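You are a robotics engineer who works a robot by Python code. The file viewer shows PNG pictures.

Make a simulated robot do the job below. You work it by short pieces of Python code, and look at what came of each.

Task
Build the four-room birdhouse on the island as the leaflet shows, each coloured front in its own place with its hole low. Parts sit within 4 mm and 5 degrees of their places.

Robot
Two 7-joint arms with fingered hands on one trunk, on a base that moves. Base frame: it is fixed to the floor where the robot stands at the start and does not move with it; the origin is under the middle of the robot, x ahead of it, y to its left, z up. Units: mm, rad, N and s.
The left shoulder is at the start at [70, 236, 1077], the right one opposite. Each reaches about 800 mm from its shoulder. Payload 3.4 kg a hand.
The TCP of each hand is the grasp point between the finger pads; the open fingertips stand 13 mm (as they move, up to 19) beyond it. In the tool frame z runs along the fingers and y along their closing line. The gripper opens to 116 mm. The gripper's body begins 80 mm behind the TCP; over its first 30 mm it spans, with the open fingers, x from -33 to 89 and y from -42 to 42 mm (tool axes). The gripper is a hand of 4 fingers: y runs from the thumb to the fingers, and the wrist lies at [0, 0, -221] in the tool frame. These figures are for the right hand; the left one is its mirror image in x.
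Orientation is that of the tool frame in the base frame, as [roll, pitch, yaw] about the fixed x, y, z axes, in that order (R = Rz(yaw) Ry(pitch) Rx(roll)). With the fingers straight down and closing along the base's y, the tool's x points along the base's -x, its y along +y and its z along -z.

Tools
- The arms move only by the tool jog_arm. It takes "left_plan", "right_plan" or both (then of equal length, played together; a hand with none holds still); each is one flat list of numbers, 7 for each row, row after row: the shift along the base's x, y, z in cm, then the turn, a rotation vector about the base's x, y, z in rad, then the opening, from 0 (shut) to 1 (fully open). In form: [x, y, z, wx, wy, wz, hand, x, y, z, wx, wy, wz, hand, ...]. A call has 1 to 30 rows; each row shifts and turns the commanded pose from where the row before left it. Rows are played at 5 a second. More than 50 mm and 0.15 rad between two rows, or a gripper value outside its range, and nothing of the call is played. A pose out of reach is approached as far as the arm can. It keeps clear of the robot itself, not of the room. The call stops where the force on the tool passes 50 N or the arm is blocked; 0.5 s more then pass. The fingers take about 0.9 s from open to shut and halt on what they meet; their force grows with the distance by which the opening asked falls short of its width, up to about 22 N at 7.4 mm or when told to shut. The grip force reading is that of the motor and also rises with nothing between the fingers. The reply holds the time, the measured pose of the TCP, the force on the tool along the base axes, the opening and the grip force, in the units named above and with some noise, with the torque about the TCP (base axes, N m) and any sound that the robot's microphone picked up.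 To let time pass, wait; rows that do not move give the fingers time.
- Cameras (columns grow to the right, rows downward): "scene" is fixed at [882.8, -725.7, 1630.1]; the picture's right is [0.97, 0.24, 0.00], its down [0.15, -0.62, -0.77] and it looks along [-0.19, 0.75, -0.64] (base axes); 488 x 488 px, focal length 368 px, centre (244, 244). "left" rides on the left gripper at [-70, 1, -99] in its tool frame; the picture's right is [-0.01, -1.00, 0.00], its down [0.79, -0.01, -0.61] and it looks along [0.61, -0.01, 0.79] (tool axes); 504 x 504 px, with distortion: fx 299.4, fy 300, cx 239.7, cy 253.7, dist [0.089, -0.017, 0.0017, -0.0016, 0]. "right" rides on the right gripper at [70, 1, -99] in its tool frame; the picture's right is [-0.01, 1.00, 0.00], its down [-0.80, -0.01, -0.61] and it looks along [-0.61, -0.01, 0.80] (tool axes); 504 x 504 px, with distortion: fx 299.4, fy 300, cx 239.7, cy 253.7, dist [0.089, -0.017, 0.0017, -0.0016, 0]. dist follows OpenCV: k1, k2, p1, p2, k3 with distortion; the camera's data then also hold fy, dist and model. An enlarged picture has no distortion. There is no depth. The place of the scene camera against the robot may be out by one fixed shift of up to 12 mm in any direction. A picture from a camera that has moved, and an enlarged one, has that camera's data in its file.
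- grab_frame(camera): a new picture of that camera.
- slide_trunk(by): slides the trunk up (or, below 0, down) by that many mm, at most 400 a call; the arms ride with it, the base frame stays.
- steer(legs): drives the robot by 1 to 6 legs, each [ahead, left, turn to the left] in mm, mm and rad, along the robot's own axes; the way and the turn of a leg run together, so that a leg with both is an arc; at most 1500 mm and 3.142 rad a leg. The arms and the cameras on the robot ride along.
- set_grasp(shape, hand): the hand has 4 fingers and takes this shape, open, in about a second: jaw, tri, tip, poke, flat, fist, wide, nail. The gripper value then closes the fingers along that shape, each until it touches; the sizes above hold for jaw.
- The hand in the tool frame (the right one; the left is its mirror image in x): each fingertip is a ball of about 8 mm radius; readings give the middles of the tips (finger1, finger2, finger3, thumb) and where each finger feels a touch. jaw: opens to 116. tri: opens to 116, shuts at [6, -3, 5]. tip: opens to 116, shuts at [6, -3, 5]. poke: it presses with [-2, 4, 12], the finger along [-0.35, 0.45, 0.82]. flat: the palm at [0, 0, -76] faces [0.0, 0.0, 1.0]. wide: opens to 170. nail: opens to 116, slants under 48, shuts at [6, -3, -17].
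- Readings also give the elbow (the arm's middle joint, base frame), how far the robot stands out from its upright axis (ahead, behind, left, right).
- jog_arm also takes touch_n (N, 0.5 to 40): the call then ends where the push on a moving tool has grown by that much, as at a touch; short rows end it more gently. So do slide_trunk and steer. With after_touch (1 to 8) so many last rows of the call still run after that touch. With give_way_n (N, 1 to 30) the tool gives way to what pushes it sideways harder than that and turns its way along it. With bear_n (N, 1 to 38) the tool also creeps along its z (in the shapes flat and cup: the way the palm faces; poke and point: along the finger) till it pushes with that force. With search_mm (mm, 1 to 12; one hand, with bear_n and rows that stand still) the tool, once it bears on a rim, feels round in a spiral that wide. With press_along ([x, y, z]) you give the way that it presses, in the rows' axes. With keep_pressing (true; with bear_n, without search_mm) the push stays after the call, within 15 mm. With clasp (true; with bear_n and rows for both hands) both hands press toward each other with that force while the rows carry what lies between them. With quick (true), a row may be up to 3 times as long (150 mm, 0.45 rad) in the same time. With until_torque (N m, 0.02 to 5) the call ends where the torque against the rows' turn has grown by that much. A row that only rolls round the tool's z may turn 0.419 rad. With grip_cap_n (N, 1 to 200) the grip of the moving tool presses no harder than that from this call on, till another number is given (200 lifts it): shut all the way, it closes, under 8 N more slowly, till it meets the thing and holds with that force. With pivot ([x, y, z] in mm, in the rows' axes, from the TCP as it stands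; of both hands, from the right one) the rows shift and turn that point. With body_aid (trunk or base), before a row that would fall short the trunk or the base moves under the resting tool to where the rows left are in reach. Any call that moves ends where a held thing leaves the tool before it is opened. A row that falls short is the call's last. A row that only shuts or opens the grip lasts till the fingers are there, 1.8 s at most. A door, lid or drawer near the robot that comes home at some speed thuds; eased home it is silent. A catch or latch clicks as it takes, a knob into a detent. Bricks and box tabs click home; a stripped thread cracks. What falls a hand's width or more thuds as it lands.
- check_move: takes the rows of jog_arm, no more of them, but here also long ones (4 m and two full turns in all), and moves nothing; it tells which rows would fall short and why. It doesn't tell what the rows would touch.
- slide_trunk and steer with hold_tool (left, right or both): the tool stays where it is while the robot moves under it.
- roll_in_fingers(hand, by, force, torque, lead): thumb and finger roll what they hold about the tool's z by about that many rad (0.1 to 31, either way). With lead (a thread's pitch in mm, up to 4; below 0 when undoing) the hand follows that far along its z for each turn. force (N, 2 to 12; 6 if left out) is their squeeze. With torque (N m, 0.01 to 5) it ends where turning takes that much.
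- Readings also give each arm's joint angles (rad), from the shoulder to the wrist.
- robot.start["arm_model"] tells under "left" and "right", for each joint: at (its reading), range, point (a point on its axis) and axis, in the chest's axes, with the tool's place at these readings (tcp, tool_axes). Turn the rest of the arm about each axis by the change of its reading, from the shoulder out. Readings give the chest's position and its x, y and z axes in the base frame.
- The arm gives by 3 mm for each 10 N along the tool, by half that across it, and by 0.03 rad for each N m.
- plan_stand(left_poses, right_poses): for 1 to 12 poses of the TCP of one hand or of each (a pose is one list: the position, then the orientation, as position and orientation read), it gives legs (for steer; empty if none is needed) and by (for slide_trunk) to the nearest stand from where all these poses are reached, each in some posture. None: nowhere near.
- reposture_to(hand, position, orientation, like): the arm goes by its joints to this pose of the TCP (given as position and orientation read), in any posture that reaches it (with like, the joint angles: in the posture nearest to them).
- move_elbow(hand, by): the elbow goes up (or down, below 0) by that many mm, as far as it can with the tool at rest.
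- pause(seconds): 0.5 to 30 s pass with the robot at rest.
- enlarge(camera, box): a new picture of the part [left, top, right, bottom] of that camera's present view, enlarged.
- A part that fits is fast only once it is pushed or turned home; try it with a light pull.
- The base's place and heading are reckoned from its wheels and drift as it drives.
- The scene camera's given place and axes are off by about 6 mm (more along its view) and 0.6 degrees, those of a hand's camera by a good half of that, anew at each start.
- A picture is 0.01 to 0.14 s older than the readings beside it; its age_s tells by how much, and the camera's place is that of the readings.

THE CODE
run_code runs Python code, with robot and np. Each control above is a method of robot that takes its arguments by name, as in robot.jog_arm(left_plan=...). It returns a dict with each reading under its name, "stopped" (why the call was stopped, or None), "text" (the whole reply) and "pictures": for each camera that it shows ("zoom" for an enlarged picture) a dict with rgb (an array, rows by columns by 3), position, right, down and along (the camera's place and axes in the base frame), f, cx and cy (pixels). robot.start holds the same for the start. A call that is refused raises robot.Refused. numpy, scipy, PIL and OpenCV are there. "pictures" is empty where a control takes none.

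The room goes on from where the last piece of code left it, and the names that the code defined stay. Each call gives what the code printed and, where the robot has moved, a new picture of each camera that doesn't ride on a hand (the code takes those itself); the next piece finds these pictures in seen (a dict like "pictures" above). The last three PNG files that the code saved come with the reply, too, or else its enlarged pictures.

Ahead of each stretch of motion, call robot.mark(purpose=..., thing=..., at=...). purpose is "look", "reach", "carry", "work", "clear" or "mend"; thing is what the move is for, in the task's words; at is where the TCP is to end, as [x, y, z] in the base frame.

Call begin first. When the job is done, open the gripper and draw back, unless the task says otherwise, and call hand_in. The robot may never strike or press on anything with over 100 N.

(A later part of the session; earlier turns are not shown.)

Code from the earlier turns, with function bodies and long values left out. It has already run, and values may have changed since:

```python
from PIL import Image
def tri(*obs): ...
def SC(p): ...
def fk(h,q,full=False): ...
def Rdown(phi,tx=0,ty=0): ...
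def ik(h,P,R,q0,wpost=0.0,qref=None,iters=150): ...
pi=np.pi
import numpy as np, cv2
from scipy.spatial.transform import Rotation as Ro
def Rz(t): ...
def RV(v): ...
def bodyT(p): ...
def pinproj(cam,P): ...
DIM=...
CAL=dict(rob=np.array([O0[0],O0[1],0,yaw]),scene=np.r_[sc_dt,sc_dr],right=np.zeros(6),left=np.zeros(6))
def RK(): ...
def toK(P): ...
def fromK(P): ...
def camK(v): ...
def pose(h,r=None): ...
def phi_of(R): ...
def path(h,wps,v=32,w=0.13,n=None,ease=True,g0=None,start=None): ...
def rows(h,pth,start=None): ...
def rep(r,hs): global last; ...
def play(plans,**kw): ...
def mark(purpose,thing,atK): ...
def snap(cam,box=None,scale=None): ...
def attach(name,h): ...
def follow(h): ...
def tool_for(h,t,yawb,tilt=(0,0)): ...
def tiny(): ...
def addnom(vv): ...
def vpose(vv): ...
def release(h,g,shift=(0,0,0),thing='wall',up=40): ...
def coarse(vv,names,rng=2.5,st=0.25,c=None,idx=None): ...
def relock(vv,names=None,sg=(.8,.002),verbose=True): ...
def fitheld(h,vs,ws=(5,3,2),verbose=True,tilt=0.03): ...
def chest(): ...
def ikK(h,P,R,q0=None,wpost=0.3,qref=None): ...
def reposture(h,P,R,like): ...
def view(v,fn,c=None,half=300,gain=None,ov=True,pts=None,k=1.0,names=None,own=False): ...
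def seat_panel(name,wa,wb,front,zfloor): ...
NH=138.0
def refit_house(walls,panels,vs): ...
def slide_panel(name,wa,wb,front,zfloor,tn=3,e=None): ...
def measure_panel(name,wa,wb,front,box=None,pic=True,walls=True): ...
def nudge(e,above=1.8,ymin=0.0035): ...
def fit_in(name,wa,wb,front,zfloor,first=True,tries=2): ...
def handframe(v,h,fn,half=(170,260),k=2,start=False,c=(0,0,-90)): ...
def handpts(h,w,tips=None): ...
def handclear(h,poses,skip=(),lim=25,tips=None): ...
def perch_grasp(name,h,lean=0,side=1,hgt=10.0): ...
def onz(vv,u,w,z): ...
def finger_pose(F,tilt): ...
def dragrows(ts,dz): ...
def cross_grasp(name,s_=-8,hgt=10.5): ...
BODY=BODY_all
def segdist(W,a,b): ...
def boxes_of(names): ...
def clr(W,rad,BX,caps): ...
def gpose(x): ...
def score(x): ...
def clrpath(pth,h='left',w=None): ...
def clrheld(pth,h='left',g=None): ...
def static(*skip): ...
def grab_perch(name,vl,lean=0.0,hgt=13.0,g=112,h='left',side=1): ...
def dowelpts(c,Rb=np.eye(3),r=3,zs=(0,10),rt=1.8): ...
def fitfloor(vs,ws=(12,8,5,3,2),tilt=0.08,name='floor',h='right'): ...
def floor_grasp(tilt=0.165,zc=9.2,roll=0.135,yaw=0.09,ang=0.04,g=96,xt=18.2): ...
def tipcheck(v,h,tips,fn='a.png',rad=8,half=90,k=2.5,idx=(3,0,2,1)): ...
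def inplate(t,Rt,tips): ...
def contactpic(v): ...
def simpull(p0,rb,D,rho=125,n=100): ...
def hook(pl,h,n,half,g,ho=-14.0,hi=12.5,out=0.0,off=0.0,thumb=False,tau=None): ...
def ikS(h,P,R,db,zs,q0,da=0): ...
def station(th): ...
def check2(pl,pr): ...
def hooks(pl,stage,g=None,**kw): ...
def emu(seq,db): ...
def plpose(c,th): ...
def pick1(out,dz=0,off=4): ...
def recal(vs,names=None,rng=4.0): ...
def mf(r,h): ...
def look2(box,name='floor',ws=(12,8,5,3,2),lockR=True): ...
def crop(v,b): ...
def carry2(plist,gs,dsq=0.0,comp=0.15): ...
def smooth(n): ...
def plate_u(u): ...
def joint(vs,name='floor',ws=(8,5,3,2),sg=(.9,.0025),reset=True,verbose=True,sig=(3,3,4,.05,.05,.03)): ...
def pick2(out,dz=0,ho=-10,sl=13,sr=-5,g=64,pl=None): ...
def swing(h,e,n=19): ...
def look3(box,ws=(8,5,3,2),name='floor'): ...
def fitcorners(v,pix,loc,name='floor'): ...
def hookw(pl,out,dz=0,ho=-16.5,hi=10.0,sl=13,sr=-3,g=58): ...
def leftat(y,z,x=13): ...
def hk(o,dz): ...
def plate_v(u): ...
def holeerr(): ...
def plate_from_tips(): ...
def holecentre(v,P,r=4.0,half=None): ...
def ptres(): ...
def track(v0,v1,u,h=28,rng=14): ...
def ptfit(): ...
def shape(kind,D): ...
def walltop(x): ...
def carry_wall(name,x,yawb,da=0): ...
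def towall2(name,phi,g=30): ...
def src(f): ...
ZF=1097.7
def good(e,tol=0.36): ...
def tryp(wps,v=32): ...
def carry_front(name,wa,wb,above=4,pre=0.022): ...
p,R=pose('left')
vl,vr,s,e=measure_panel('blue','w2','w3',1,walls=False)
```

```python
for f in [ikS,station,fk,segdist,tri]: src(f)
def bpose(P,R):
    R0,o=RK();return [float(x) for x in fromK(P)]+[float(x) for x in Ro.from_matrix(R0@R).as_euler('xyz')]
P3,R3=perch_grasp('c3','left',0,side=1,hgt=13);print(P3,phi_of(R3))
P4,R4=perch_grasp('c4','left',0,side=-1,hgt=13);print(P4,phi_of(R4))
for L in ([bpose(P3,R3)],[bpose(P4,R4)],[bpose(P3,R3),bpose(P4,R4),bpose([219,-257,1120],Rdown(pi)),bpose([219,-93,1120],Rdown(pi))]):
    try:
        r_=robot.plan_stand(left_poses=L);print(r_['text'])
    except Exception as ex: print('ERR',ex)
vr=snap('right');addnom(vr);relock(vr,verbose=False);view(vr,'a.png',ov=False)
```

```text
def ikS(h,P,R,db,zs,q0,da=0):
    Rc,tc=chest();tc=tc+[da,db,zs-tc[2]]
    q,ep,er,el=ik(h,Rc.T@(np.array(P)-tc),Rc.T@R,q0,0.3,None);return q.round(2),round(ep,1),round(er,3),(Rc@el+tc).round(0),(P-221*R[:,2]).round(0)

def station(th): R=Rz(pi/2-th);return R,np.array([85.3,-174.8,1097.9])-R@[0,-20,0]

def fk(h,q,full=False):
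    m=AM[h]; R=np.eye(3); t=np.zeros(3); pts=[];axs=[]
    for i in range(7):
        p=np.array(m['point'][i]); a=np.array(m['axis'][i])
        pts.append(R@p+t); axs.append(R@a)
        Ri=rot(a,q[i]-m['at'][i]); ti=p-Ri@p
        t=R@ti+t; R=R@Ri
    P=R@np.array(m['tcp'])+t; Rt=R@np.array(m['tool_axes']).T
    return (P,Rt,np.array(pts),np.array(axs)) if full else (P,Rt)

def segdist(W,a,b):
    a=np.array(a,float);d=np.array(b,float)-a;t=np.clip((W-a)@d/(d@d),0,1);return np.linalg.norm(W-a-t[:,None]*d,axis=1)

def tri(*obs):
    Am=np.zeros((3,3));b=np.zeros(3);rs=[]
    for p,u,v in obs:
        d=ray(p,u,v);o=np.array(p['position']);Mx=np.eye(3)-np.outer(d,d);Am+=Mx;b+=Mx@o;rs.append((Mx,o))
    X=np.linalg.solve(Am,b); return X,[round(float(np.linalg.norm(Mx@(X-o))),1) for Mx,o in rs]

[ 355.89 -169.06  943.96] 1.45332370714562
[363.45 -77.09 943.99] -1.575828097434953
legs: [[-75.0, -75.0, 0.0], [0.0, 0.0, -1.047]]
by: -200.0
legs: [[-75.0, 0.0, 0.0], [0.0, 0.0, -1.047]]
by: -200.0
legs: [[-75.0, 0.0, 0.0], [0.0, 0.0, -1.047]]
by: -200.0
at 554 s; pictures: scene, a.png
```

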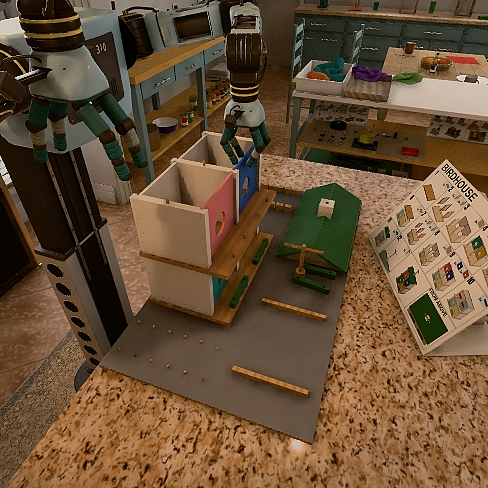

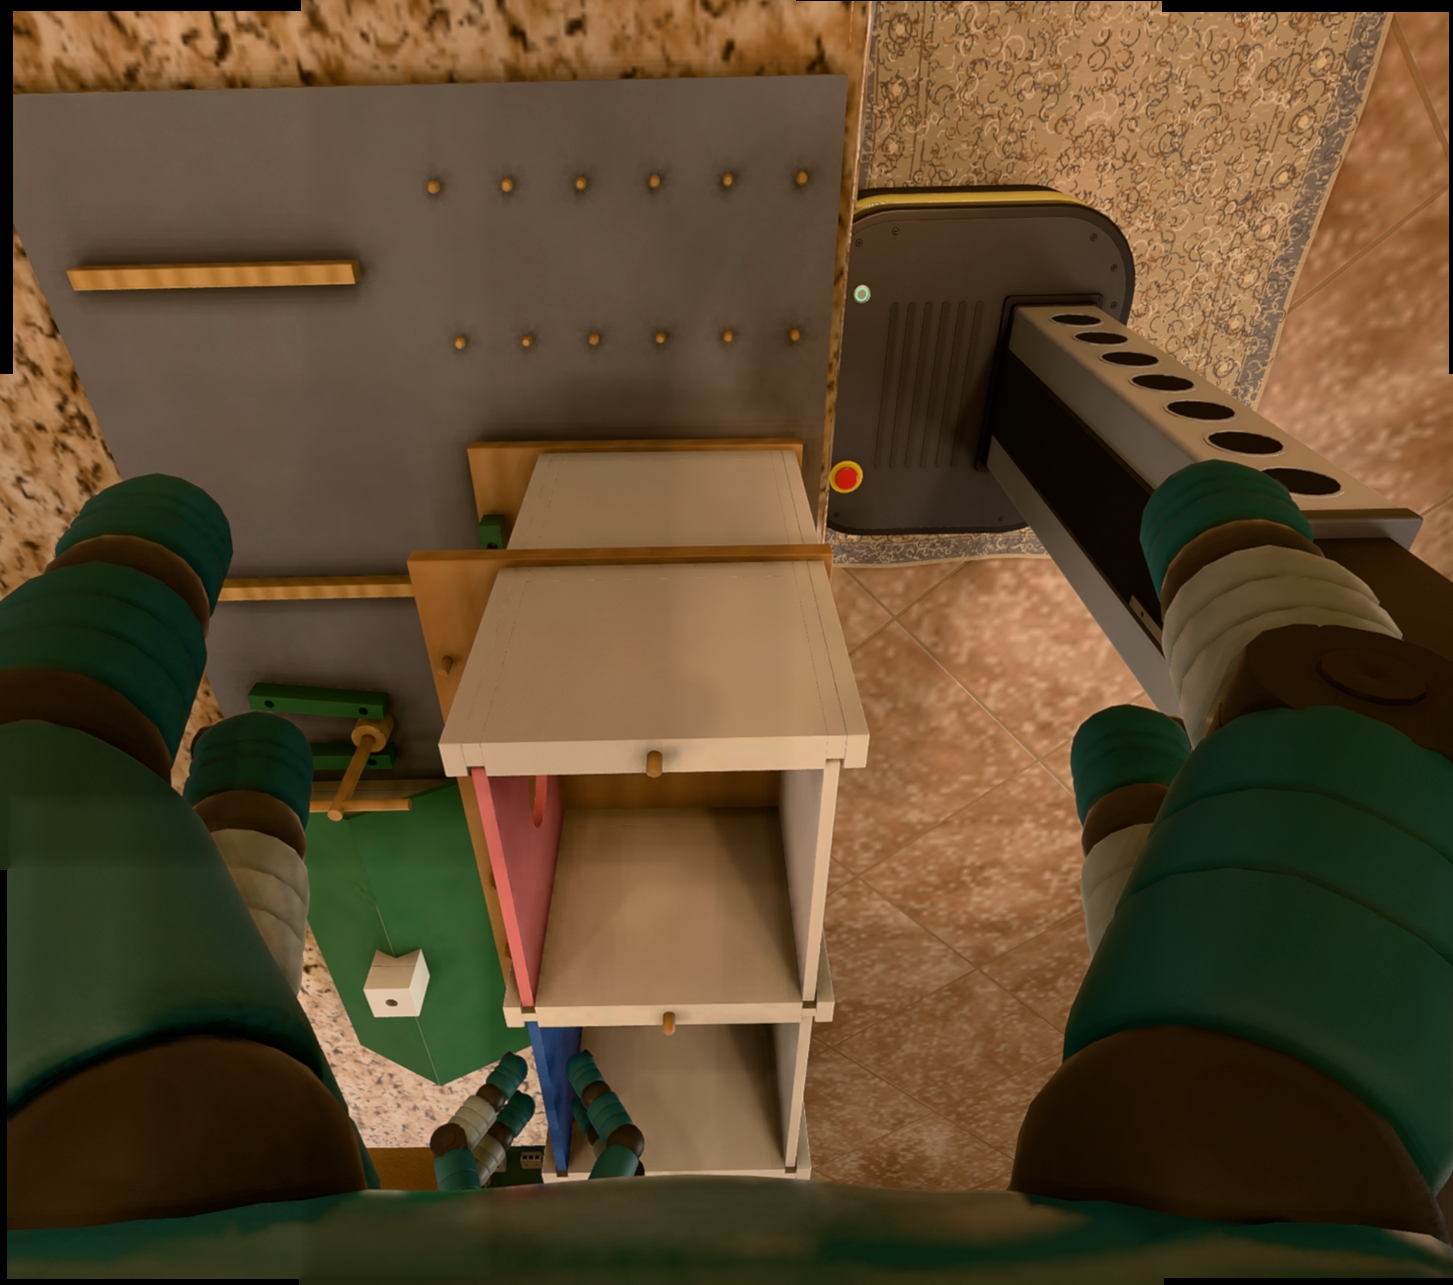

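```python
cen=toK([237.2,20.1,0]);print('centre K',cen, 'heading K',-0.093-CAL['rob'][3])
for z in (150,200,250,300):
    print(z,[onz(vr,u,w,z)[:2].round(0) for u,w in ((1135,280),(960,186),(960,208),(930,534),(1100,215),(1075,195))])
print('counter edge',onz(vr,868,5,923)[:2],onz(vr,841,400,923)[:2],'tray',onz(vr,847,76,926)[:2],onz(vr,20,95,926)[:2])
# arm clearance model
HB=[(np.array([5,-346,926]),np.array([165,-4,1240])),(np.array([0,-350,1086]),np.array([210,0,1116])),(np.array([80,-342,1238]),np.array([90,-8,1250]))]
def boxd(W,bx=None):
    return min(np.linalg.norm(np.maximum(np.maximum(lo-W,W-hi),0),axis=1).min() for lo,hi in (bx or HB))
def armclr(S,E,W,bx=None):
    t=np.linspace(0,1,25)[:,None]
    return boxd(S+(E-S)*t,bx)-65,boxd(E+(W-E)*t,bx)-55
def swivel(S,W,sw):
    d=W-S;L=np.linalg.norm(d);l1,l2=275.,305.
    if L>578: return None
    u=d/L;x=(l1*l1-l2*l2+L*L)/(2*L);hh=np.sqrt(l1*l1-x*x);up=np.array([0,0,1.])-u*u[2];up/=np.linalg.norm(up);out=np.cross(up,u)
    return S+u*x+hh*(np.cos(sw)*up+np.sin(sw)*out)
for Sa in (-60,-100,-140):
  for Sb in (50,120,190):
    for Sz in (1426,1340,1260):
        S=np.array([Sa,Sb,Sz],float);o=[]
        for P in (P3,P4):
            W=P+[0,0,221];L=np.linalg.norm(W-S)
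            o.append((round(L),[None if swivel(S,W,sw) is None else round(min(armclr(S,swivel(S,W,sw),W))) for sw in (0,0.6,1.2)]))
        print(S,o)
tiny()
```

```text
centre K [-291.88 -164.88   -2.  ] heading K 0.009833727729804398
150 [array([-543., -281.]), array([-283., -394.]), array([-287., -369.]), array([-318.,   92.]), array([-474., -359.]), array([-435., -382.])]
200 [array([-520., -291.]), array([-270., -400.]), array([-274., -376.]), array([-303.,   69.]), array([-454., -366.]), array([-416., -389.])]
250 [array([-497., -301.]), array([-257., -406.]), array([-261., -383.]), array([-289.,   45.]), array([-433., -373.]), array([-397., -395.])]
300 [array([-475., -311.]), array([-244., -412.]), array([-248., -390.]), array([-274.,   21.]), array([-413., -381.]), array([-379., -401.])]
counter edge [ -20.93 -562.55] [ -24.87 -369.02] tray [ -12.7  -534.17] [ 414.65 -530.49]
[ -60.   50. 1426.] [(538, [53, 58, 36]), (513, [73, 72, 55])]
[ -60.   50. 1340.] [(502, [50, 46, 31]), (475, [57, 58, 54])]
[ -60.   50. 1260.] [(480, [-9, -3, -1]), (452, [-1, 8, 13])]
[ -60.  120. 1426.] [(570, [20, 23, 11]), (535, [60, 64, 57])]
[ -60.  120. 1340.] [(536, [30, 37, 23]), (499, [56, 65, 69])]
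[ -60.  120. 1260.] [(515, [8, 25, 29]), (477, [39, 56, 70])]
[ -60.  190. 1426.] [(608, [None, None, None]), (565, [33, 42, 43])]
[ -60.  190. 1340.] [(577, [-25, -23, -26]), (530, [38, 57, 68])]
[ -60.  190. 1260.] [(558, [-19, -8, 8]), (510, [26, 55, 76])]
[-100.   50. 1426.] [(569, [13, 12, -1]), (547, [42, 39, 22])]
[-100.   50. 1340.] [(535, [22, 23, -4]), (511, [41, 39, 31])]
[-100.   50. 1260.] [(515, [-9, -7, -9]), (490, [3, 14, 20])]
[-100.  120. 1426.] [(600, [None, None, None]), (567, [19, 20, 14])]
[-100.  120. 1340.] [(567, [-12, -12, -28]), (533, [27, 34, 37])]
[-100.  120. 1260.] [(548, [-17, -16, -15]), (512, [13, 28, 47])]
[-100.  190. 1426.] [(636, [None, None, None]), (595, [None, None, None])]
[-100.  190. 1340.] [(606, [None, None, None]), (563, [2, 18, 28])]
[-100.  190. 1260.] [(588, [None, None, None]), (543, [-3, 26, 46])]
[-140.   50. 1426.] [(602, [None, None, None]), (581, [None, None, None])]
[-140.   50. 1340.] [(570, [-23, -25, -41]), (548, [7, 2, -6])]
[-140.   50. 1260.] [(550, [-26, -30, -53]), (528, [-5, -7, 5])]
[-140.  120. 1426.] [(631, [None, None, None]), (600, [None, None, None])]
[-140.  120. 1340.] [(600, [None, None, None]), (568, [-18, -14, -10])]
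[-140.  120. 1260.] [(582, [None, None, None]), (549, [-22, -7, 12])]
[-140.  190. 1426.] [(666, [None, None, None]), (627, [None, None, None])]
[-140.  190. 1340.] [(637, [None, None, None]), (596, [None, None, None])]
[-140.  190. 1260.] [(620, [None, None, None]), (578, [-27, -16, -10])]
at 554 s; pictures: none.png
```

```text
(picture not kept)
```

```python
s=snap('scene',[0,60,300,400])
pts=[[a,b,0] for a in (-300,-600,-900,-1200) for b in (-300,0,300,600,900)]
im=view(s,None,ov=False,pts=np.array(pts,float));cam=camK(s)
im=np.ascontiguousarray(im)
for P in pts:
    u=pinproj(cam,np.array([P],float))[0][0]
    if 0<u[0]<im.shape[1] and 0<u[1]<im.shape[0]: cv2.putText(im,'%d,%d'%(P[0],P[1]),(int(u[0])+4,int(u[1])),0,0.9,(255,255,0),2)
Image.fromarray(cv2.resize(im,None,fx=.6,fy=.6,interpolation=cv2.INTER_AREA)).save('a.png');print(im.shape)
```

```text
(1982, 1685, 3)
at 554 s; pictures: a.png
```

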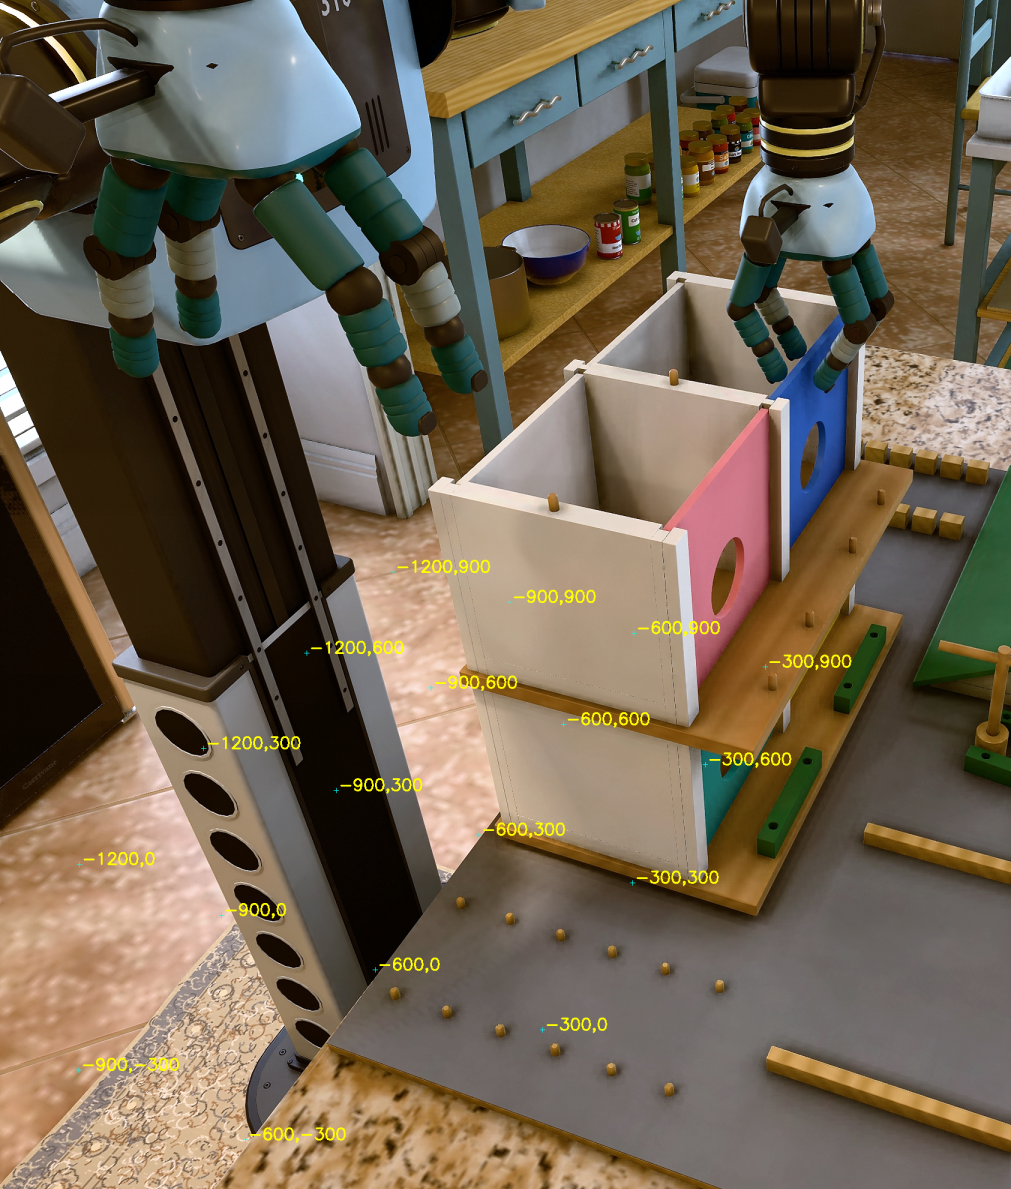

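```python
C0=np.array([-291.9,-164.9,0]);PS0=0.0098
C1=np.array([-292.,120,0]);PS1=-pi/2
def virt(P,R):
    Rv=Rz(PS0-PS1);return C0+Rv@(np.array(P,float)-C1),Rv@R
def vcheck(h,poses,pre=()):
    pth=[(np.array(P,float),R,100) for P,R in pre]+[(*virt(P,R),100) for P,R in poses]
    t=robot.check_move(**{h+'_plan':rows(h,pth)})['text'];return t.split('\n')[0][:400]
p,R=pose('left');pre=[(p+[0,0,80],R)]
seq=[([100,-230,1320],Rdown(0.9)),([330,-190,1290],R3),(P3+[0,0,100],R3),(P3,R3),(P3+[0,0,130],R3),([300,-230,1160],Rdown(2.4)),([219,-257,1150],Rdown(pi)),([219,-257,1116],Rdown(pi)),([240,-257,1200],Rdown(pi))]
print(vcheck('left',seq,pre))
seq2=seq+[([330,-100,1150],Rdown(1.6)),([340,0,1100],Rdown(0))]
print(vcheck('left',seq2,pre))
def ikV(h,P,R,q0,wpost=0.3,qref=None):
    P_,R_=virt(P,R);q,ep,er,el=ikK(h,P_,R_,q0,wpost,qref);el=C1+Rz(PS1-PS0)@(el-C0);return q.round(2),ep,er,el.round(0)
q=np.array(last['left_joint angles'])
for P,R_ in seq+[([338,70,1010],Rdown(-pi/2)),(P4,R4),([219,-93,1116],Rdown(pi)),([338,112,1005],Rdown(pi/2)),([338,112,1005],Rdown(0)),([85,-175,1330],Rdown(pi/2)),([85,-175,1330],Rdown(0)),([322,-127,1030],Rdown(0)),([85,-175,1440],Rdown(pi/2)),([85,-175,1440],Rdown(-pi/2))]:
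    o=ikV('left',P,R_,q);print(np.round(P),round(phi_of(R_),2),o);q=o[0]
tiny()
```

```text
every row is in reach
every row is in reach
[ 100 -230 1320] 0.9 (array([ 1.36,  1.63, -0.98,  2.09,  1.78, -1.89,  1.41]), np.float64(0.0), np.float64(0.0), array([ 214.,   34., 1441.]))
[ 330 -190 1290] 1.45 (array([ 0.6 ,  2.  , -0.74,  1.49,  1.93, -1.51,  1.09]), np.float64(0.0), np.float64(0.0), array([ 196.,   84., 1519.]))
[ 356. -169. 1044.] 1.45 (array([ 0.55,  1.69, -1.25,  1.29,  1.91, -0.94,  0.97]), np.float64(0.0), np.float64(0.0), array([ 215.,   41., 1436.]))
[ 356. -169.  944.] 1.45 (array([ 0.18,  1.37, -0.89,  0.98,  1.83, -0.87,  0.88]), np.float64(0.0), np.float64(0.0), array([ 204.,   15., 1355.]))
[ 356. -169. 1074.] 1.45 (array([ 0.5 ,  1.76, -1.16,  1.35,  1.93, -0.98,  0.98]), np.float64(0.0), np.float64(0.0), array([ 214.,   48., 1455.]))
[ 300 -230 1160] 2.4 (array([ 0.45,  1.8 , -0.81,  1.53,  1.8 , -1.24,  2.18]), np.float64(0.0), np.float64(0.0), array([ 211.,   47., 1473.]))
[ 219 -257 1150] 3.14 (array([-0.32,  2.22, -0.41,  1.74,  2.26, -0.82,  3.  ]), np.float64(0.0), np.float64(0.002), array([ 165.,  -28., 1566.]))
[ 219 -257 1116] 3.14 (array([-0.46,  2.2 , -0.37,  1.71,  2.26, -0.73,  3.  ]), np.float64(0.0), np.float64(0.002), array([ 167.,  -46., 1551.]))
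[ 240 -257 1200] 3.14 (array([-0.09,  2.13, -0.44,  1.69,  2.14, -1.05,  3.  ]), np.float64(0.0), np.float64(0.001), array([ 179.,    9., 1558.]))
[ 338   70 1010] -1.57 (array([ 0.25,  1.97, -1.79,  1.59,  2.86, -0.38,  3.  ]), np.float64(11.4), np.float64(0.32), array([ 203.,   72., 1504.]))
[363. -77. 944.] -1.58 (array([-1.15,  1.87, -0.29,  1.18,  2.86, -0.48,  3.  ]), np.float64(39.6), np.float64(0.674), array([ 203.,  -33., 1432.]))
[ 219  -93 1116] 3.14 (array([ 0.05,  2.36, -1.1 ,  2.16,  2.18, -0.46,  2.83]), np.float64(0.0), np.float64(0.0), array([ 151.,   41., 1603.]))
[ 338  112 1005] 1.57 (array([ 1.09,  2.19, -2.25,  1.56,  2.11, -0.56,  0.53]), np.float64(0.0), np.float64(0.0), array([ 176.,  179., 1476.]))
[ 338  112 1005] 0.0 (array([ 1.1 ,  2.19, -2.25,  1.56,  2.11, -0.56, -1.03]), np.float64(0.0), np.float64(0.0), array([ 176.,  180., 1475.]))
[  85 -175 1330] 1.57 (array([ 0.74,  2.11, -0.46,  2.29,  2.09, -1.56,  1.98]), np.float64(0.0), np.float64(0.0), array([ 182.,  114., 1539.]))
[  85 -175 1330] 0.0 (array([ 0.76,  2.09, -0.47,  2.29,  2.08, -1.58,  0.42]), np.float64(0.0), np.float64(0.0), array([ 184.,  113., 1534.]))
[ 322 -127 1030] 0.0 (array([ 0.62,  1.82, -1.45,  1.54,  1.89, -0.78, -0.39]), np.float64(0.0), np.float64(0.0), array([ 212.,   66., 1460.]))
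[  85 -175 1440] 1.57 (array([ 0.57,  2.19, -0.06,  2.03,  2.31, -1.8 ,  1.92]), np.float64(0.0), np.float64(0.0), array([ 164.,  106., 1574.]))
[  85 -175 1440] -1.57 (array([ 0.59,  2.57, -0.43,  2.33,  2.86, -1.06,  3.  ]), np.float64(119.6), np.float64(1.72), array([  99.,  148., 1627.]))
at 554 s; pictures: scene, none.png
```

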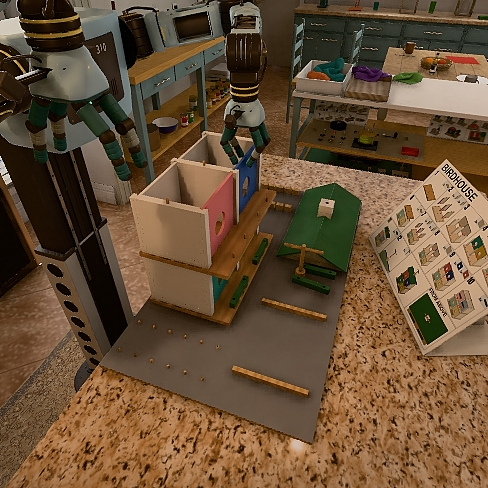

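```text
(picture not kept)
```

```python
base=[([100,-230,1320],Rdown(0.9)),([330,-190,1290],R3),(P3+[0,0,100],R3),(P3,R3),(P3+[0,0,130],R3)]
for b_ in (-257,-93):
    for ex in (0,0.15,0.3):
        print(b_,ex,vcheck('left',base+[([300,(b_-169)/2,1160],Rdown(2.4)),([219,b_,1150],Rdown(pi+ex)),([219,b_,1116],Rdown(pi+ex))],pre))
rs=[([330,-100,1150],Rdown(pi/2)),([338,112,1060],Rdown(pi/2)),([338,112,1005],Rdown(pi/2)),([338,112,1350],Rdown(pi/2)),([200,-100,1360],Rdown(pi/2)),([85,-175,1350],Rdown(pi/2)),([85,-175,1320],Rdown(pi/2))]
print(vcheck('left',base+rs,pre))
rs0=[(a,Rdown(0)) for a,_ in rs]
print(vcheck('left',base+rs0,pre))
ts=[([85,-175,1380],Rdown(pi/2)),([322,-127,1380],Rdown(0.5)),([322,-127,1020],Rdown(0)),([322,-127,1440],Rdown(0.5)),([85,-175,1450],Rdown(pi/2)),([85,-175,1400],Rdown(pi/2))]
print(vcheck('left',base[:2]+[([200,-100,1360],Rdown(pi/2))]+ts,pre))
tiny()
```

```text
-257 0 left hand would fall short: row 8, 9 (row 8: joint 3, 7 at its end (1 is at the shoulder); short by 18.0 mm and 0.14 rad; another posture of the arm reaches the last pose; with body_aid the robot looks for a place from which the rows are in reach)
-257 0.15 left hand would fall short: row 8 (row 8: joint 7 at its end (1 is at the shoulder); short by 30.0 mm and 0.297 rad; another posture of the arm reaches the last pose; with body_aid the robot looks for a place from which the rows are in reach)
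-257 0.3 left hand would fall short: row 8, 9 (row 8: joint 3, 7 at its end (1 is at the shoulder); short by 34.0 mm and 0.367 rad; another posture of the arm reaches the last pose; with body_aid the robot looks for a place from which the rows are in reach)
-93 0 every row is in reach
-93 0.15 every row is in reach
-93 0.3 every row is in reach
left hand would fall short: row 10, 11, 12, 13 (row 10: joint 2, 5 at its end (1 is at the shoulder); short by 149.0 mm and 0.0 rad; another posture of the arm reaches the last pose; with body_aid the robot looks for a place from which the rows are in reach)
left hand would fall short: row 10, 11, 12, 13 (row 10: joint 2, 5 at its end (1 is at the shoulder); short by 149.0 mm and 0.0 rad; another posture of the arm reaches the last pose; with body_aid the robot looks for a place from which the rows are in reach)
every row is in reach
at 554 s; pictures: scene, none.png
```

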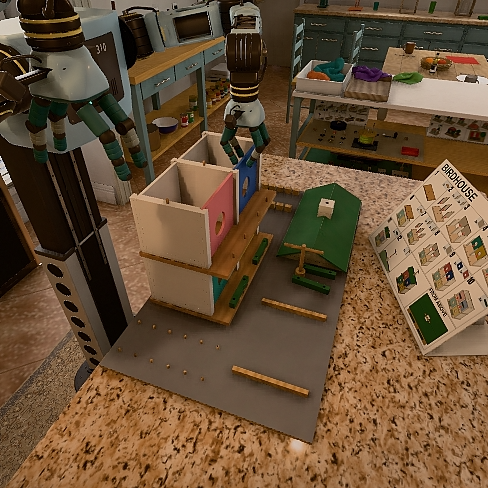

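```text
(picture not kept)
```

```python
def short(t): return 'ok' if t.startswith('every') else t[t.find('row'):t.find('; another') if '; another' in t else 150].replace(' (1 is at the shoulder)','')[:110]
P4l,R4l=perch_grasp('c4','left',-0.35,side=1,hgt=13);print(P4l,R4l[:,2])
def seqA(ex=0.0):
    return [([100,-230,1320],Rdown(0.9)),([330,-190,1290],R3),(P3+[0,0,100],R3),(P3,R3),(P3+[0,-20,130],R3),([290,-230,1160],Rdown(2.4)),([219,-257,1150],Rdown(pi+ex)),([219,-257,1116],Rdown(pi+ex)),([240,-257,1160],Rdown(pi)),
      (P4l-R4l[:,2]*130,R4l),(P4l,R4l),(P4l-R4l[:,2]*130,R4l),([290,-93,1160],Rdown(2.4)),([219,-93,1150],Rdown(pi+ex)),([219,-93,1116],Rdown(pi+ex))]
def seqB(ph=pi/2):
    return [([100,-230,1320],Rdown(0.9)),([290,-150,1290],Rdown(2)),([219,-93,1150],Rdown(pi)),([300,0,1150],Rdown(2.3)),([338,112,1060],Rdown(ph)),([338,112,1005],Rdown(ph)),([338,105,1130],Rdown(ph)),([310,-110,1345],Rdown(ph)),([85,-175,1345],Rdown(ph)),([85,-175,1320],Rdown(ph)),
      ([85,-175,1380],Rdown(ph)),([322,-127,1340],Rdown(0.5)),([322,-127,1020],Rdown(0)),([322,-127,1400],Rdown(0.5)),([85,-175,1450],Rdown(pi/2)),([85,-175,1400],Rdown(pi/2))]
for bc in (-40,10,60,120,180):
    C1=np.array([-292.,bc,0])
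    print(bc,'A0',short(vcheck('left',seqA(0),pre)),'| A.15',short(vcheck('left',seqA(0.15),pre)))
    print('    B',short(vcheck('left',seqB(),pre)),'| B0',short(vcheck('left',seqB(0),pre)))
tiny()
```

```text
[ 363.27 -112.22  950.21] [-0.   -0.34 -0.94]
-40 A0 row 2, 3, 15 (row 2: joint 4 at its end; short by 133.0 mm and 0.297 rad | A.15 row 2, 3, 15 (row 2: joint 4 at its end; short by 133.0 mm and 0.297 rad
    B row 2, 3, 4, 5, 6, 7, 8, 9, 10, 11, 12, 13, 16 (row 2: joint 4 at its end; short by 133.0 mm and 0.297 rad | B0 row 2, 3, 4, 5, 6, 7, 8, 9, 10, 11, 12, 13, 16 (row 2: joint 4 at its end; short by 133.0 mm and 0.297 rad
10 A0 row 15 (row 15: joint 2 at its end; short by 33.0 mm and 0.332 rad | A.15 row 8, 15 (row 8: joint 6, 7 at its end; short by 7.0 mm and 0.07 rad
    B row 4, 5, 6, 7, 8, 9, 10, 11 (row 4: joint 2 at its end; short by 80.0 mm and 0.541 rad | B0 row 4, 5, 6, 7, 9, 10, 11, 12, 13, 14 (row 4: joint 2 at its end; short by 80.0 mm and 0.541 rad
60 A0 row 8 (row 8: joint 7 at its end; short by 16.0 mm and 0.157 rad | A.15 row 8, 9 (row 8: joint 6, 7 at its end; short by 10.0 mm and 0.105 rad
    B row 9, 10, 11, 12, 13, 14 (row 9: joint 2, 5 at its end; short by 208.0 mm and 0.017 rad | B0 row 9, 10, 11, 12, 13, 14 (row 9: joint 2, 5 at its end; short by 208.0 mm and 0.017 rad
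120 A0 row 8, 9, 10 (row 8: joint 3, 7 at its end; short by 16.0 mm and 0.157 rad | A.15 row 8, 12 (row 8: joint 7 at its end; short by 25.0 mm and 0.297 rad
    B ok | B0 ok
180 A0 row 8 (row 8: joint 7 at its end; short by 16.0 mm and 0.157 rad | A.15 row 8, 15 (row 8: joint 7 at its end; short by 24.0 mm and 0.279 rad
    B row 13, 14 (row 13: joint 1, 6 at its end; short by 225.0 mm and 0.995 rad | B0 row 13, 14 (row 13: joint 1, 6 at its end; short by 226.0 mm and 0.454 rad
at 554 s; pictures: scene, none.png
```

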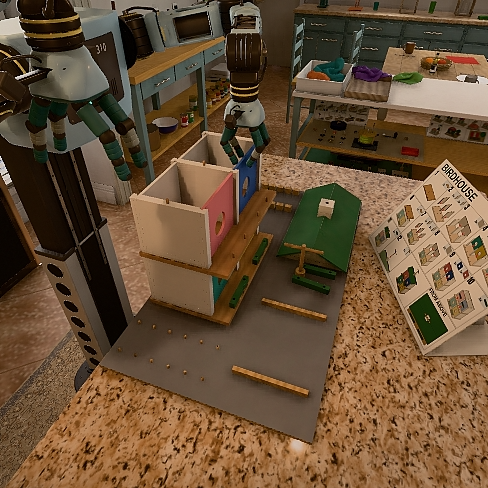

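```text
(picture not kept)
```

```python
def stand(psi,Sb):
    ext=263*np.cos(psi)+240*np.sin(psi);ac=-29-max(ext,263)
    sh=Rz(-psi)@[70,236,0];return np.array([ac,Sb-sh[1],0]),-psi,ac+sh[0]
def seqA1(ex):
    return [([130,-230,1320],Rdown(0.9)),([330,-190,1290],R3),(P3+[0,0,100],R3),(P3,R3),(P3+[0,-20,130],R3),([320,-215,1130],Rdown(2.0)),([290,-235,1160],Rdown(2.5)),([255,-250,1160],Rdown(2.9)),([230,-257,1155],Rdown(pi+ex)),([219,-257,1145],Rdown(pi+ex)),([219,-257,1116],Rdown(pi+ex)),([240,-257,1160],Rdown(pi)),
      ([310,-150,1130],Rdown(2.3)),(P4l-R4l[:,2]*130,R4l),(P4l,R4l),(P4l-R4l[:,2]*130,R4l),([320,-93,1130],Rdown(2.0)),([290,-93,1160],Rdown(2.5)),([255,-93,1160],Rdown(2.9)),([230,-93,1155],Rdown(pi+ex)),([219,-93,1145],Rdown(pi+ex)),([219,-93,1116],Rdown(pi+ex))]
for psi in (1.15,1.3,1.42):
  for Sb in (-20,30,80):
    C1,PS1,Sa=stand(psi,Sb);S=np.array([Sa,Sb,1426]);W=P3+[0,0,221]
    cl=[None if swivel(S,W,sw) is None else round(min(armclr(S,swivel(S,W,sw),W))) for sw in (0,0.6,1.0)]
    print(psi,Sb,round(Sa),round(np.linalg.norm(W-S)),cl,'A0',short(vcheck('left',seqA1(0),pre)),'| A.12',short(vcheck('left',seqA1(0.12),pre)))
    print('    B',short(vcheck('left',seqB(),pre)))
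tiny()
```

```text
1.15 -20 -111 556 [28, 25, 13] A0 ok | A.12 row 10 (row 10: joint 7 at its end; short by 6.0 mm and 0.07 rad
    B ok
1.15 30 -111 571 [7, 6, -1] A0 ok | A.12 row 10 (row 10: joint 7 at its end; short by 7.0 mm and 0.105 rad
    B row 13, 16, 17 (row 13: joint 1, 6 at its end; short by 164.0 mm and 0.716 rad
1.15 80 -111 590 [None, None, None] A0 row 5 (row 5: the arm is stretched; short by 21.0 mm and 0.0 rad | A.12 row 5 (row 5: the arm is stretched; short by 21.0 mm and 0.0 rad
    B ok
1.3 -20 -84 533 [52, 51, 36] A0 row 10, 16 (row 10: joint 7 at its end; short by 5.0 mm and 0.052 rad | A.12 row 16 (row 16: joint 3, 5 at its end; short by 12.0 mm and 0.0 rad
    B ok
1.3 30 -84 549 [39, 40, 29] A0 row 10, 11, 12, 13 (row 10: joint 3, 7 at its end; short by 7.0 mm and 0.052 rad | A.12 row 10 (row 10: joint 7 at its end; short by 13.0 mm and 0.175 rad
    B row 12 (row 12: joint 6 at its end; short by 20.0 mm and 0.0 rad
1.3 80 -84 569 [16, 17, 10] A0 row 10 (row 10: joint 7 at its end; short by 7.0 mm and 0.052 rad | A.12 row 10, 11, 12, 21 (row 10: joint 7 at its end; short by 11.0 mm and 0.14 rad
    B row 13, 16 (row 13: joint 1, 6 at its end; short by 103.0 mm and 0.454 rad
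1.42 -20 -62 515 [67, 68, 53] A0 row 10 (row 10: joint 7 at its end; short by 11.0 mm and 0.105 rad | A.12 row 10, 11, 12 (row 10: joint 3, 7 at its end; short by 9.0 mm and 0.122 rad
    B ok
1.42 30 -62 531 [57, 61, 49] A0 row 10 (row 10: joint 7 at its end; short by 14.0 mm and 0.122 rad | A.12 row 10 (row 10: joint 7 at its end; short by 17.0 mm and 0.227 rad
    B ok
1.42 80 -62 552 [41, 45, 36] A0 row 10 (row 10: joint 7 at its end; short by 13.0 mm and 0.122 rad | A.12 row 10, 11 (row 10: joint 7 at its end; short by 17.0 mm and 0.227 rad
    B row 13, 14 (row 13: joint 1, 6 at its end; short by 205.0 mm and 0.89 rad
at 554 s; pictures: scene, none.png
```

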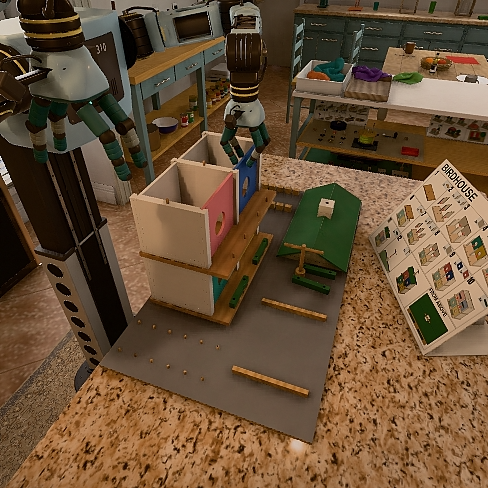

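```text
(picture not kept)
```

```python
C1,PS1,Sa=stand(1.28,-10);print(C1,Sa)
p,R=pose('left')
pth=path('left',[(p+[0,0,42],R,20,14),(np.array([200,-100,1330.]),R3,112)],v=30)
for a in pth: print(np.round(a[0],0),round(a[2]))
print(robot.check_move(left_plan=rows('left',pth))['text'])
mark('reach','perch',P3)
r=play({'left':pth})
def arc(d,turn):
    return Rz(-turn/2)[:2,:2]@np.array(d)*(turn/2)/np.sin(turn/2)
turn=PS1-PS0
A=C0[:2]+Rz(PS0)[:2,:2]@[-70,0];B=C1[:2]+[-32,0]
l2=arc(Rz(-PS0)[:2,:2]@(B-A),turn);l3=Rz(-PS1)[:2,:2]@[32,0]
legs=[[-70.,0.,0.],[float(l2[0]),float(l2[1]),float(turn)],[float(l3[0]),float(l3[1]),0.]];print(legs)
tiny()
```

```text
[-334.33  -10.6     0.  ] -88.16809890012433
[ 153.  -96. 1242.] 20
[ 153.  -96. 1262.] 20
[ 163.  -97. 1287.] 40
[ 182.  -99. 1309.] 76
[ 194. -100. 1324.] 101
[ 200. -100. 1330.] 112
every row is in reach
left fingertips at the last pose, as now bent (base frame): [[747.0, 12.0, 1328.0], [755.0, 49.0, 1329.0], [720.0, 57.0, 1328.0], [712.0, 20.0, 1328.0]]
t 555.4 stopped: None
 left K=[ 199.9 -100.6 1330.6] phi=1.4558 tilt=[-0.8  1.7] F=[ 0.  -0.4 -0.1] T=[-0.02  0.01 -0.01] w=112.0 g=0.1 q=[ 1.88  0.4  -1.58  1.46  1.84 -1.7   0.96]
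   ["left joints allow a turn about the tool's z of: [3.84, -2.094]"]
[[-70.0, 0.0, 0.0], [-102.46988940209924, 131.02793194170172, -1.2898], [9.174886708222576, 30.656507529255197, 0.0]]
at 555 s; pictures: scene, none.png
```

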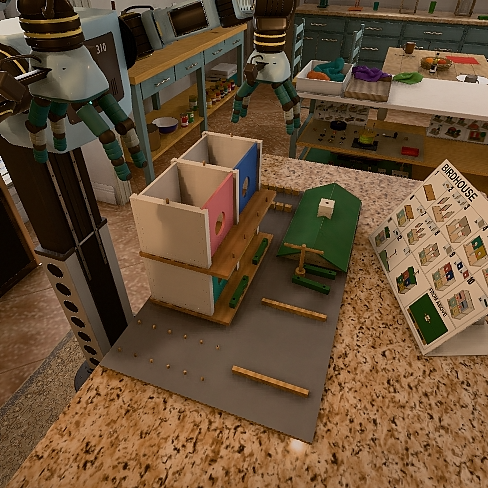

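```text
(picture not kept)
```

```python
mark('reach','perch',P3)
r=robot.steer(legs=legs,hold_tool='left');print(r['text'][:600]);rep(r,['left','right'])
print(r['robot x, y, heading'],toK(list(r['robot x, y, heading'][:2])+[0]),r['robot x, y, heading'][2]-CAL['rob'][3],toK(r['left_elbow']),last is r, last['clock'])
tiny()
```

```text
clock: 568.9
left_position: [729.1, 23.9, 1332.3]
left_orientation: [-3.141, 0.002, 1.339]
left_force: [0.7, -0.2, 0.1]
left_wrist_torque: [-0.01, 0.03, 0.02]
left_gripper_width: 112.4
left_grip_force: 0.1
left_shape: jaw
left_fingertips: [[-19.0, 63.7, 4.5], [18.7, 64.3, 5.6], [18.8, -63.5, 5.3], [-18.3, -64.2, 5.5]]
left_joint angles: [1.744, 2.063, -1.248, 2.161, 1.778, -2.005, 1.288]
left_elbow: [688.4, 293.7, 1422.9]
right_position: [-36.9, -238.3, 1400.7]
right_orientation: [3.139, 0.009, -2.971]
right_force: [-0.3, 0.4, -0.7]
right_wrist_torque: [-0.01, 0.04, -0.01]
right_gripper_width:
t 568.9 stopped: None
 left K=[ 197.  -110.6 1330.3] phi=1.4418 tilt=[-1.9  0.8] F=[ 0.7 -0.1  0.1] T=[-0.01  0.03  0.02] w=112.4 g=0.1 q=[ 1.74  2.06 -1.25  2.16  1.78 -2.    1.29]
 right K=[-538.  -450.  1398.7] phi=-2.8682 tilt=[ 4.9 -8. ] F=[-0.3  0.4 -0.7] T=[-0.01  0.04 -0.01] w=114.8 g=0.1 q=[ 2.13  1.31 -1.54  2.01  1.98 -2.02 -2.33]
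[212.6, 174.1, -1.384] [-332.15  -14.22   -2.  ] -1.2811662722701955 [ 128.85  153.59 1420.9 ] True 568.9
at 569 s; pictures: scene, none.png
```

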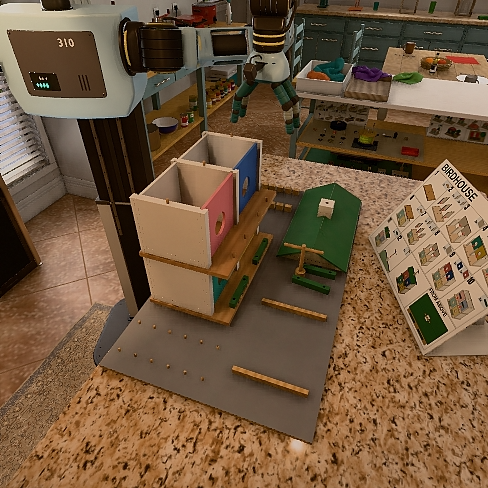

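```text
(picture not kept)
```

```python
vl=snap('left');addnom(vl);vr=snap('right');addnom(vr)
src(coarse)
view(vl,'a.png');view(vr,'b.png',k=.6)
```

```text
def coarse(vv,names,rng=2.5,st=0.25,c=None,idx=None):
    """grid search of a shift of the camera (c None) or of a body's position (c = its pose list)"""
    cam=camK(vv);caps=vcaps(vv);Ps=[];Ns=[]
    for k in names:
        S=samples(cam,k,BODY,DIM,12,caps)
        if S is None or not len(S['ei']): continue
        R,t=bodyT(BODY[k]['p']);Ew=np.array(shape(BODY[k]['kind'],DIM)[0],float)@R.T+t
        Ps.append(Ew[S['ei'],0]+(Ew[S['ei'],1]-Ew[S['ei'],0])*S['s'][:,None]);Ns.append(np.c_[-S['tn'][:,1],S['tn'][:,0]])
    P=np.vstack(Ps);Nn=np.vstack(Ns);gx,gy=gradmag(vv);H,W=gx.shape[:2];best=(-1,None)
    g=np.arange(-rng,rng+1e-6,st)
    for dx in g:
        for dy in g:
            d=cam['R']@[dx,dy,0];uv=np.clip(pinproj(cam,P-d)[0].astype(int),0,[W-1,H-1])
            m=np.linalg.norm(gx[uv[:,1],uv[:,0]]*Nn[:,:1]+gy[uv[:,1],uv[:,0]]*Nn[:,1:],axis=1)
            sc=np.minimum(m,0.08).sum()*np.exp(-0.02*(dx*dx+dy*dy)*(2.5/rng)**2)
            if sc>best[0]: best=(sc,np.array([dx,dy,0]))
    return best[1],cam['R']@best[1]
at 569 s; pictures: a.png, b.png
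```

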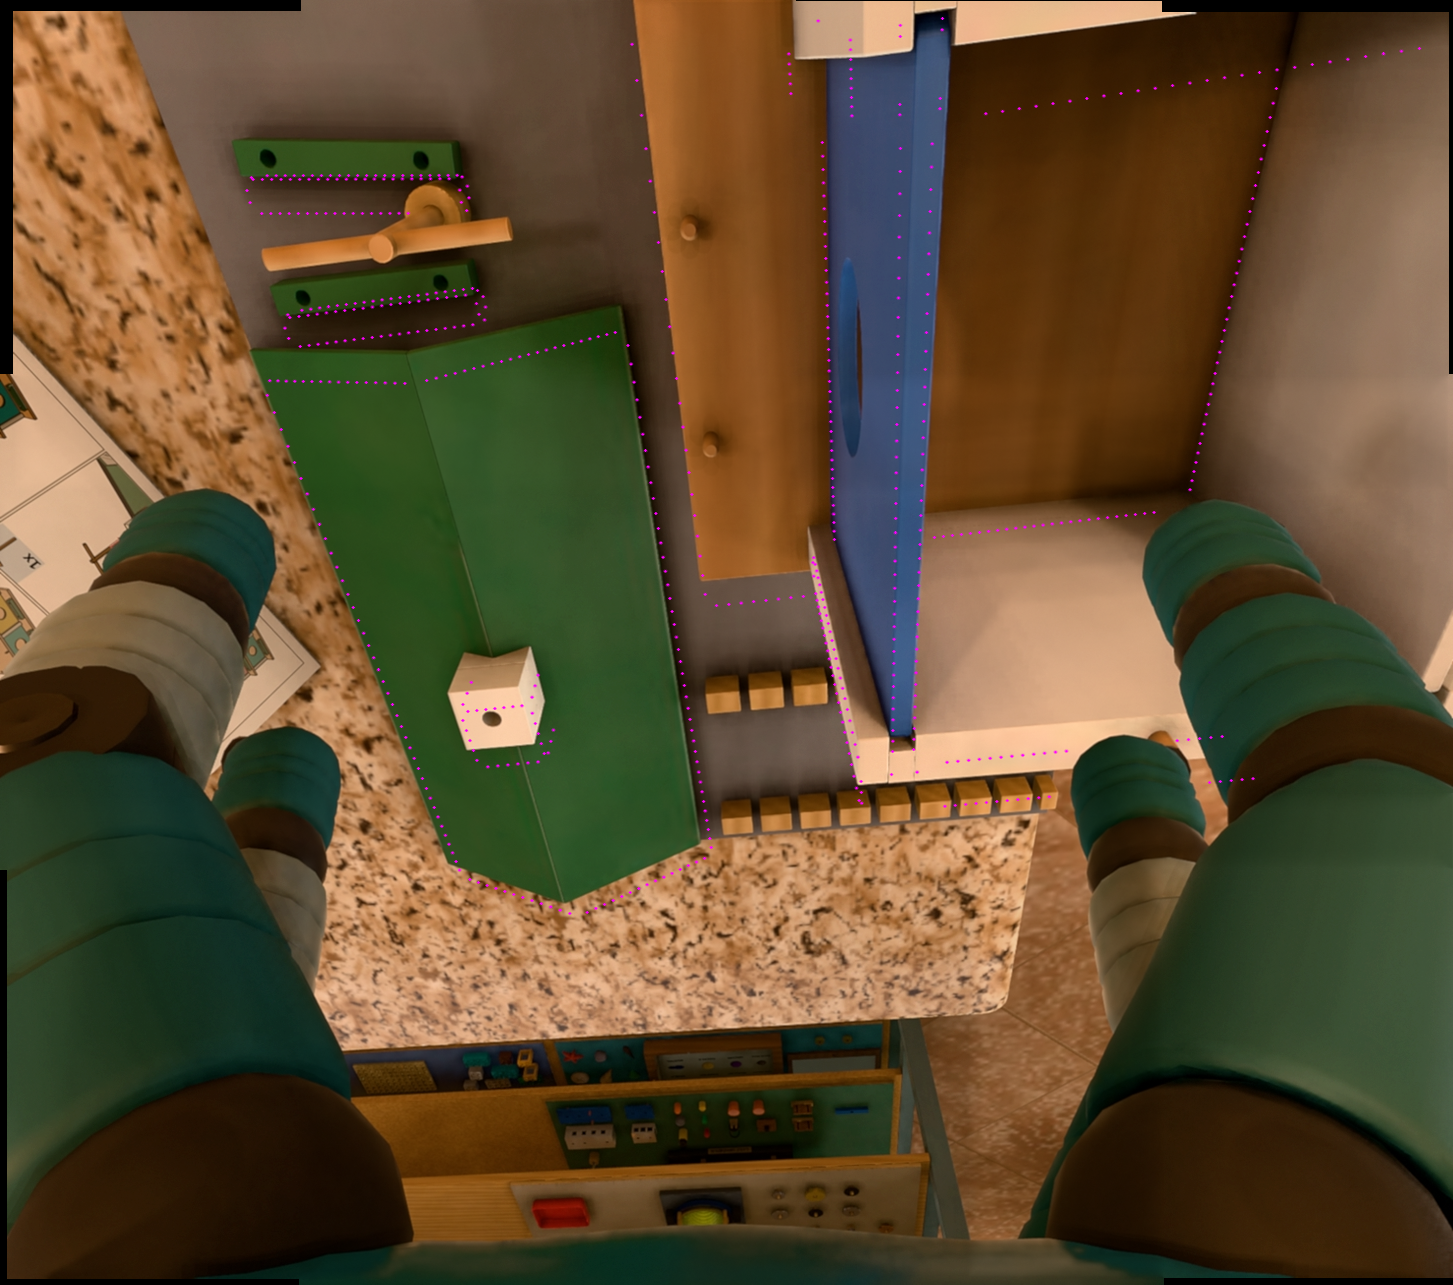

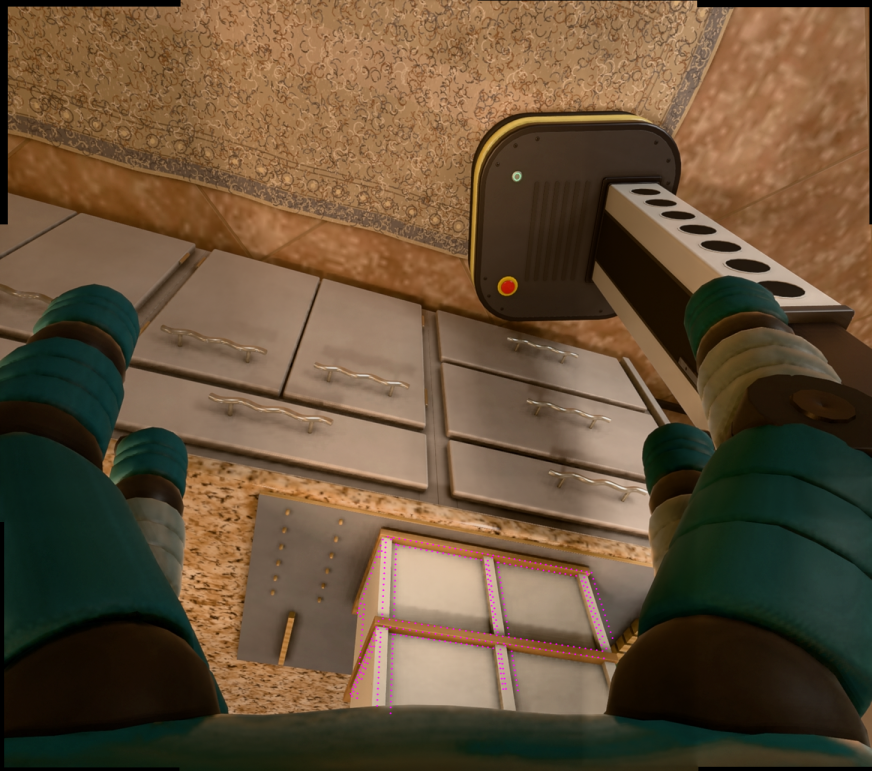

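```python
from scipy.optimize import least_squares
def Wp(name,l): R_,t_=bodyT(BODY[name]['p']);return R_@np.array(l,float)+t_
obs=[(Wp('roof',[-187.9,98.1,-51.07]),(622,307)),(Wp('roof',[-187.9,0,0]),(408,352)),(Wp('roof',[187.9,0,0]),(566,903)),(Wp('roof',[187.9,98.1,-51.07]),(700,843)),(Wp('floor',[-175,104.9,0]),(703,579)),(Wp('w3',[79.9,8,0]),(860,784))]
print([o[0].round(0) for o in obs])
c0=CAL['rob'].copy()
def res(x):
    CAL['rob'][:]=c0+[x[0],x[1],0,x[2]*1e-3];cam=camK(vl)
    return np.r_[(pinproj(cam,np.array([o[0] for o in obs]))[0]-np.array([o[1] for o in obs])).ravel(),x[2]/10]
o_=least_squares(res,[0,0,0]);print(o_.x,res(o_.x).round(1))
recal([vl,vr],rng=2.0)
print(pose('left')[0],chest()[1],toK(last['left_elbow']))
view(vl,'a.png');view(vr,'b.png',k=.6)
```

```text
[array([242., -76., 938.]), array([340., -75., 989.]), array([337., 300., 989.]), array([239., 299., 938.]), array([ 209.,    1., 1098.]), array([ 165.,   -4., 1238.])]
[ -0.14  -7.73 -19.51] [ 1.1 -3.6 -0.5 -0.3 -0.3  0.5  2.2  0.5 -0.8  2.6 -0.5  0.6 -2. ]
  left n 487 med 0.6 in1px 0.7
  right n 268 med 0.54 in1px 0.84
rob change [0.15 0.68 0.   1.99] [array([-0.3, -0. ,  0.6, -1.6,  2.1,  1.6]), array([ 0. , -0.3,  0.1,  1.1,  1.1,  1.1])]
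[ 198.09 -100.13 1330.3 ] [-333.32  -16.32 1428.4 ] [ 125.29  162.83 1420.9 ]
at 569 s; pictures: a.png, b.png
```

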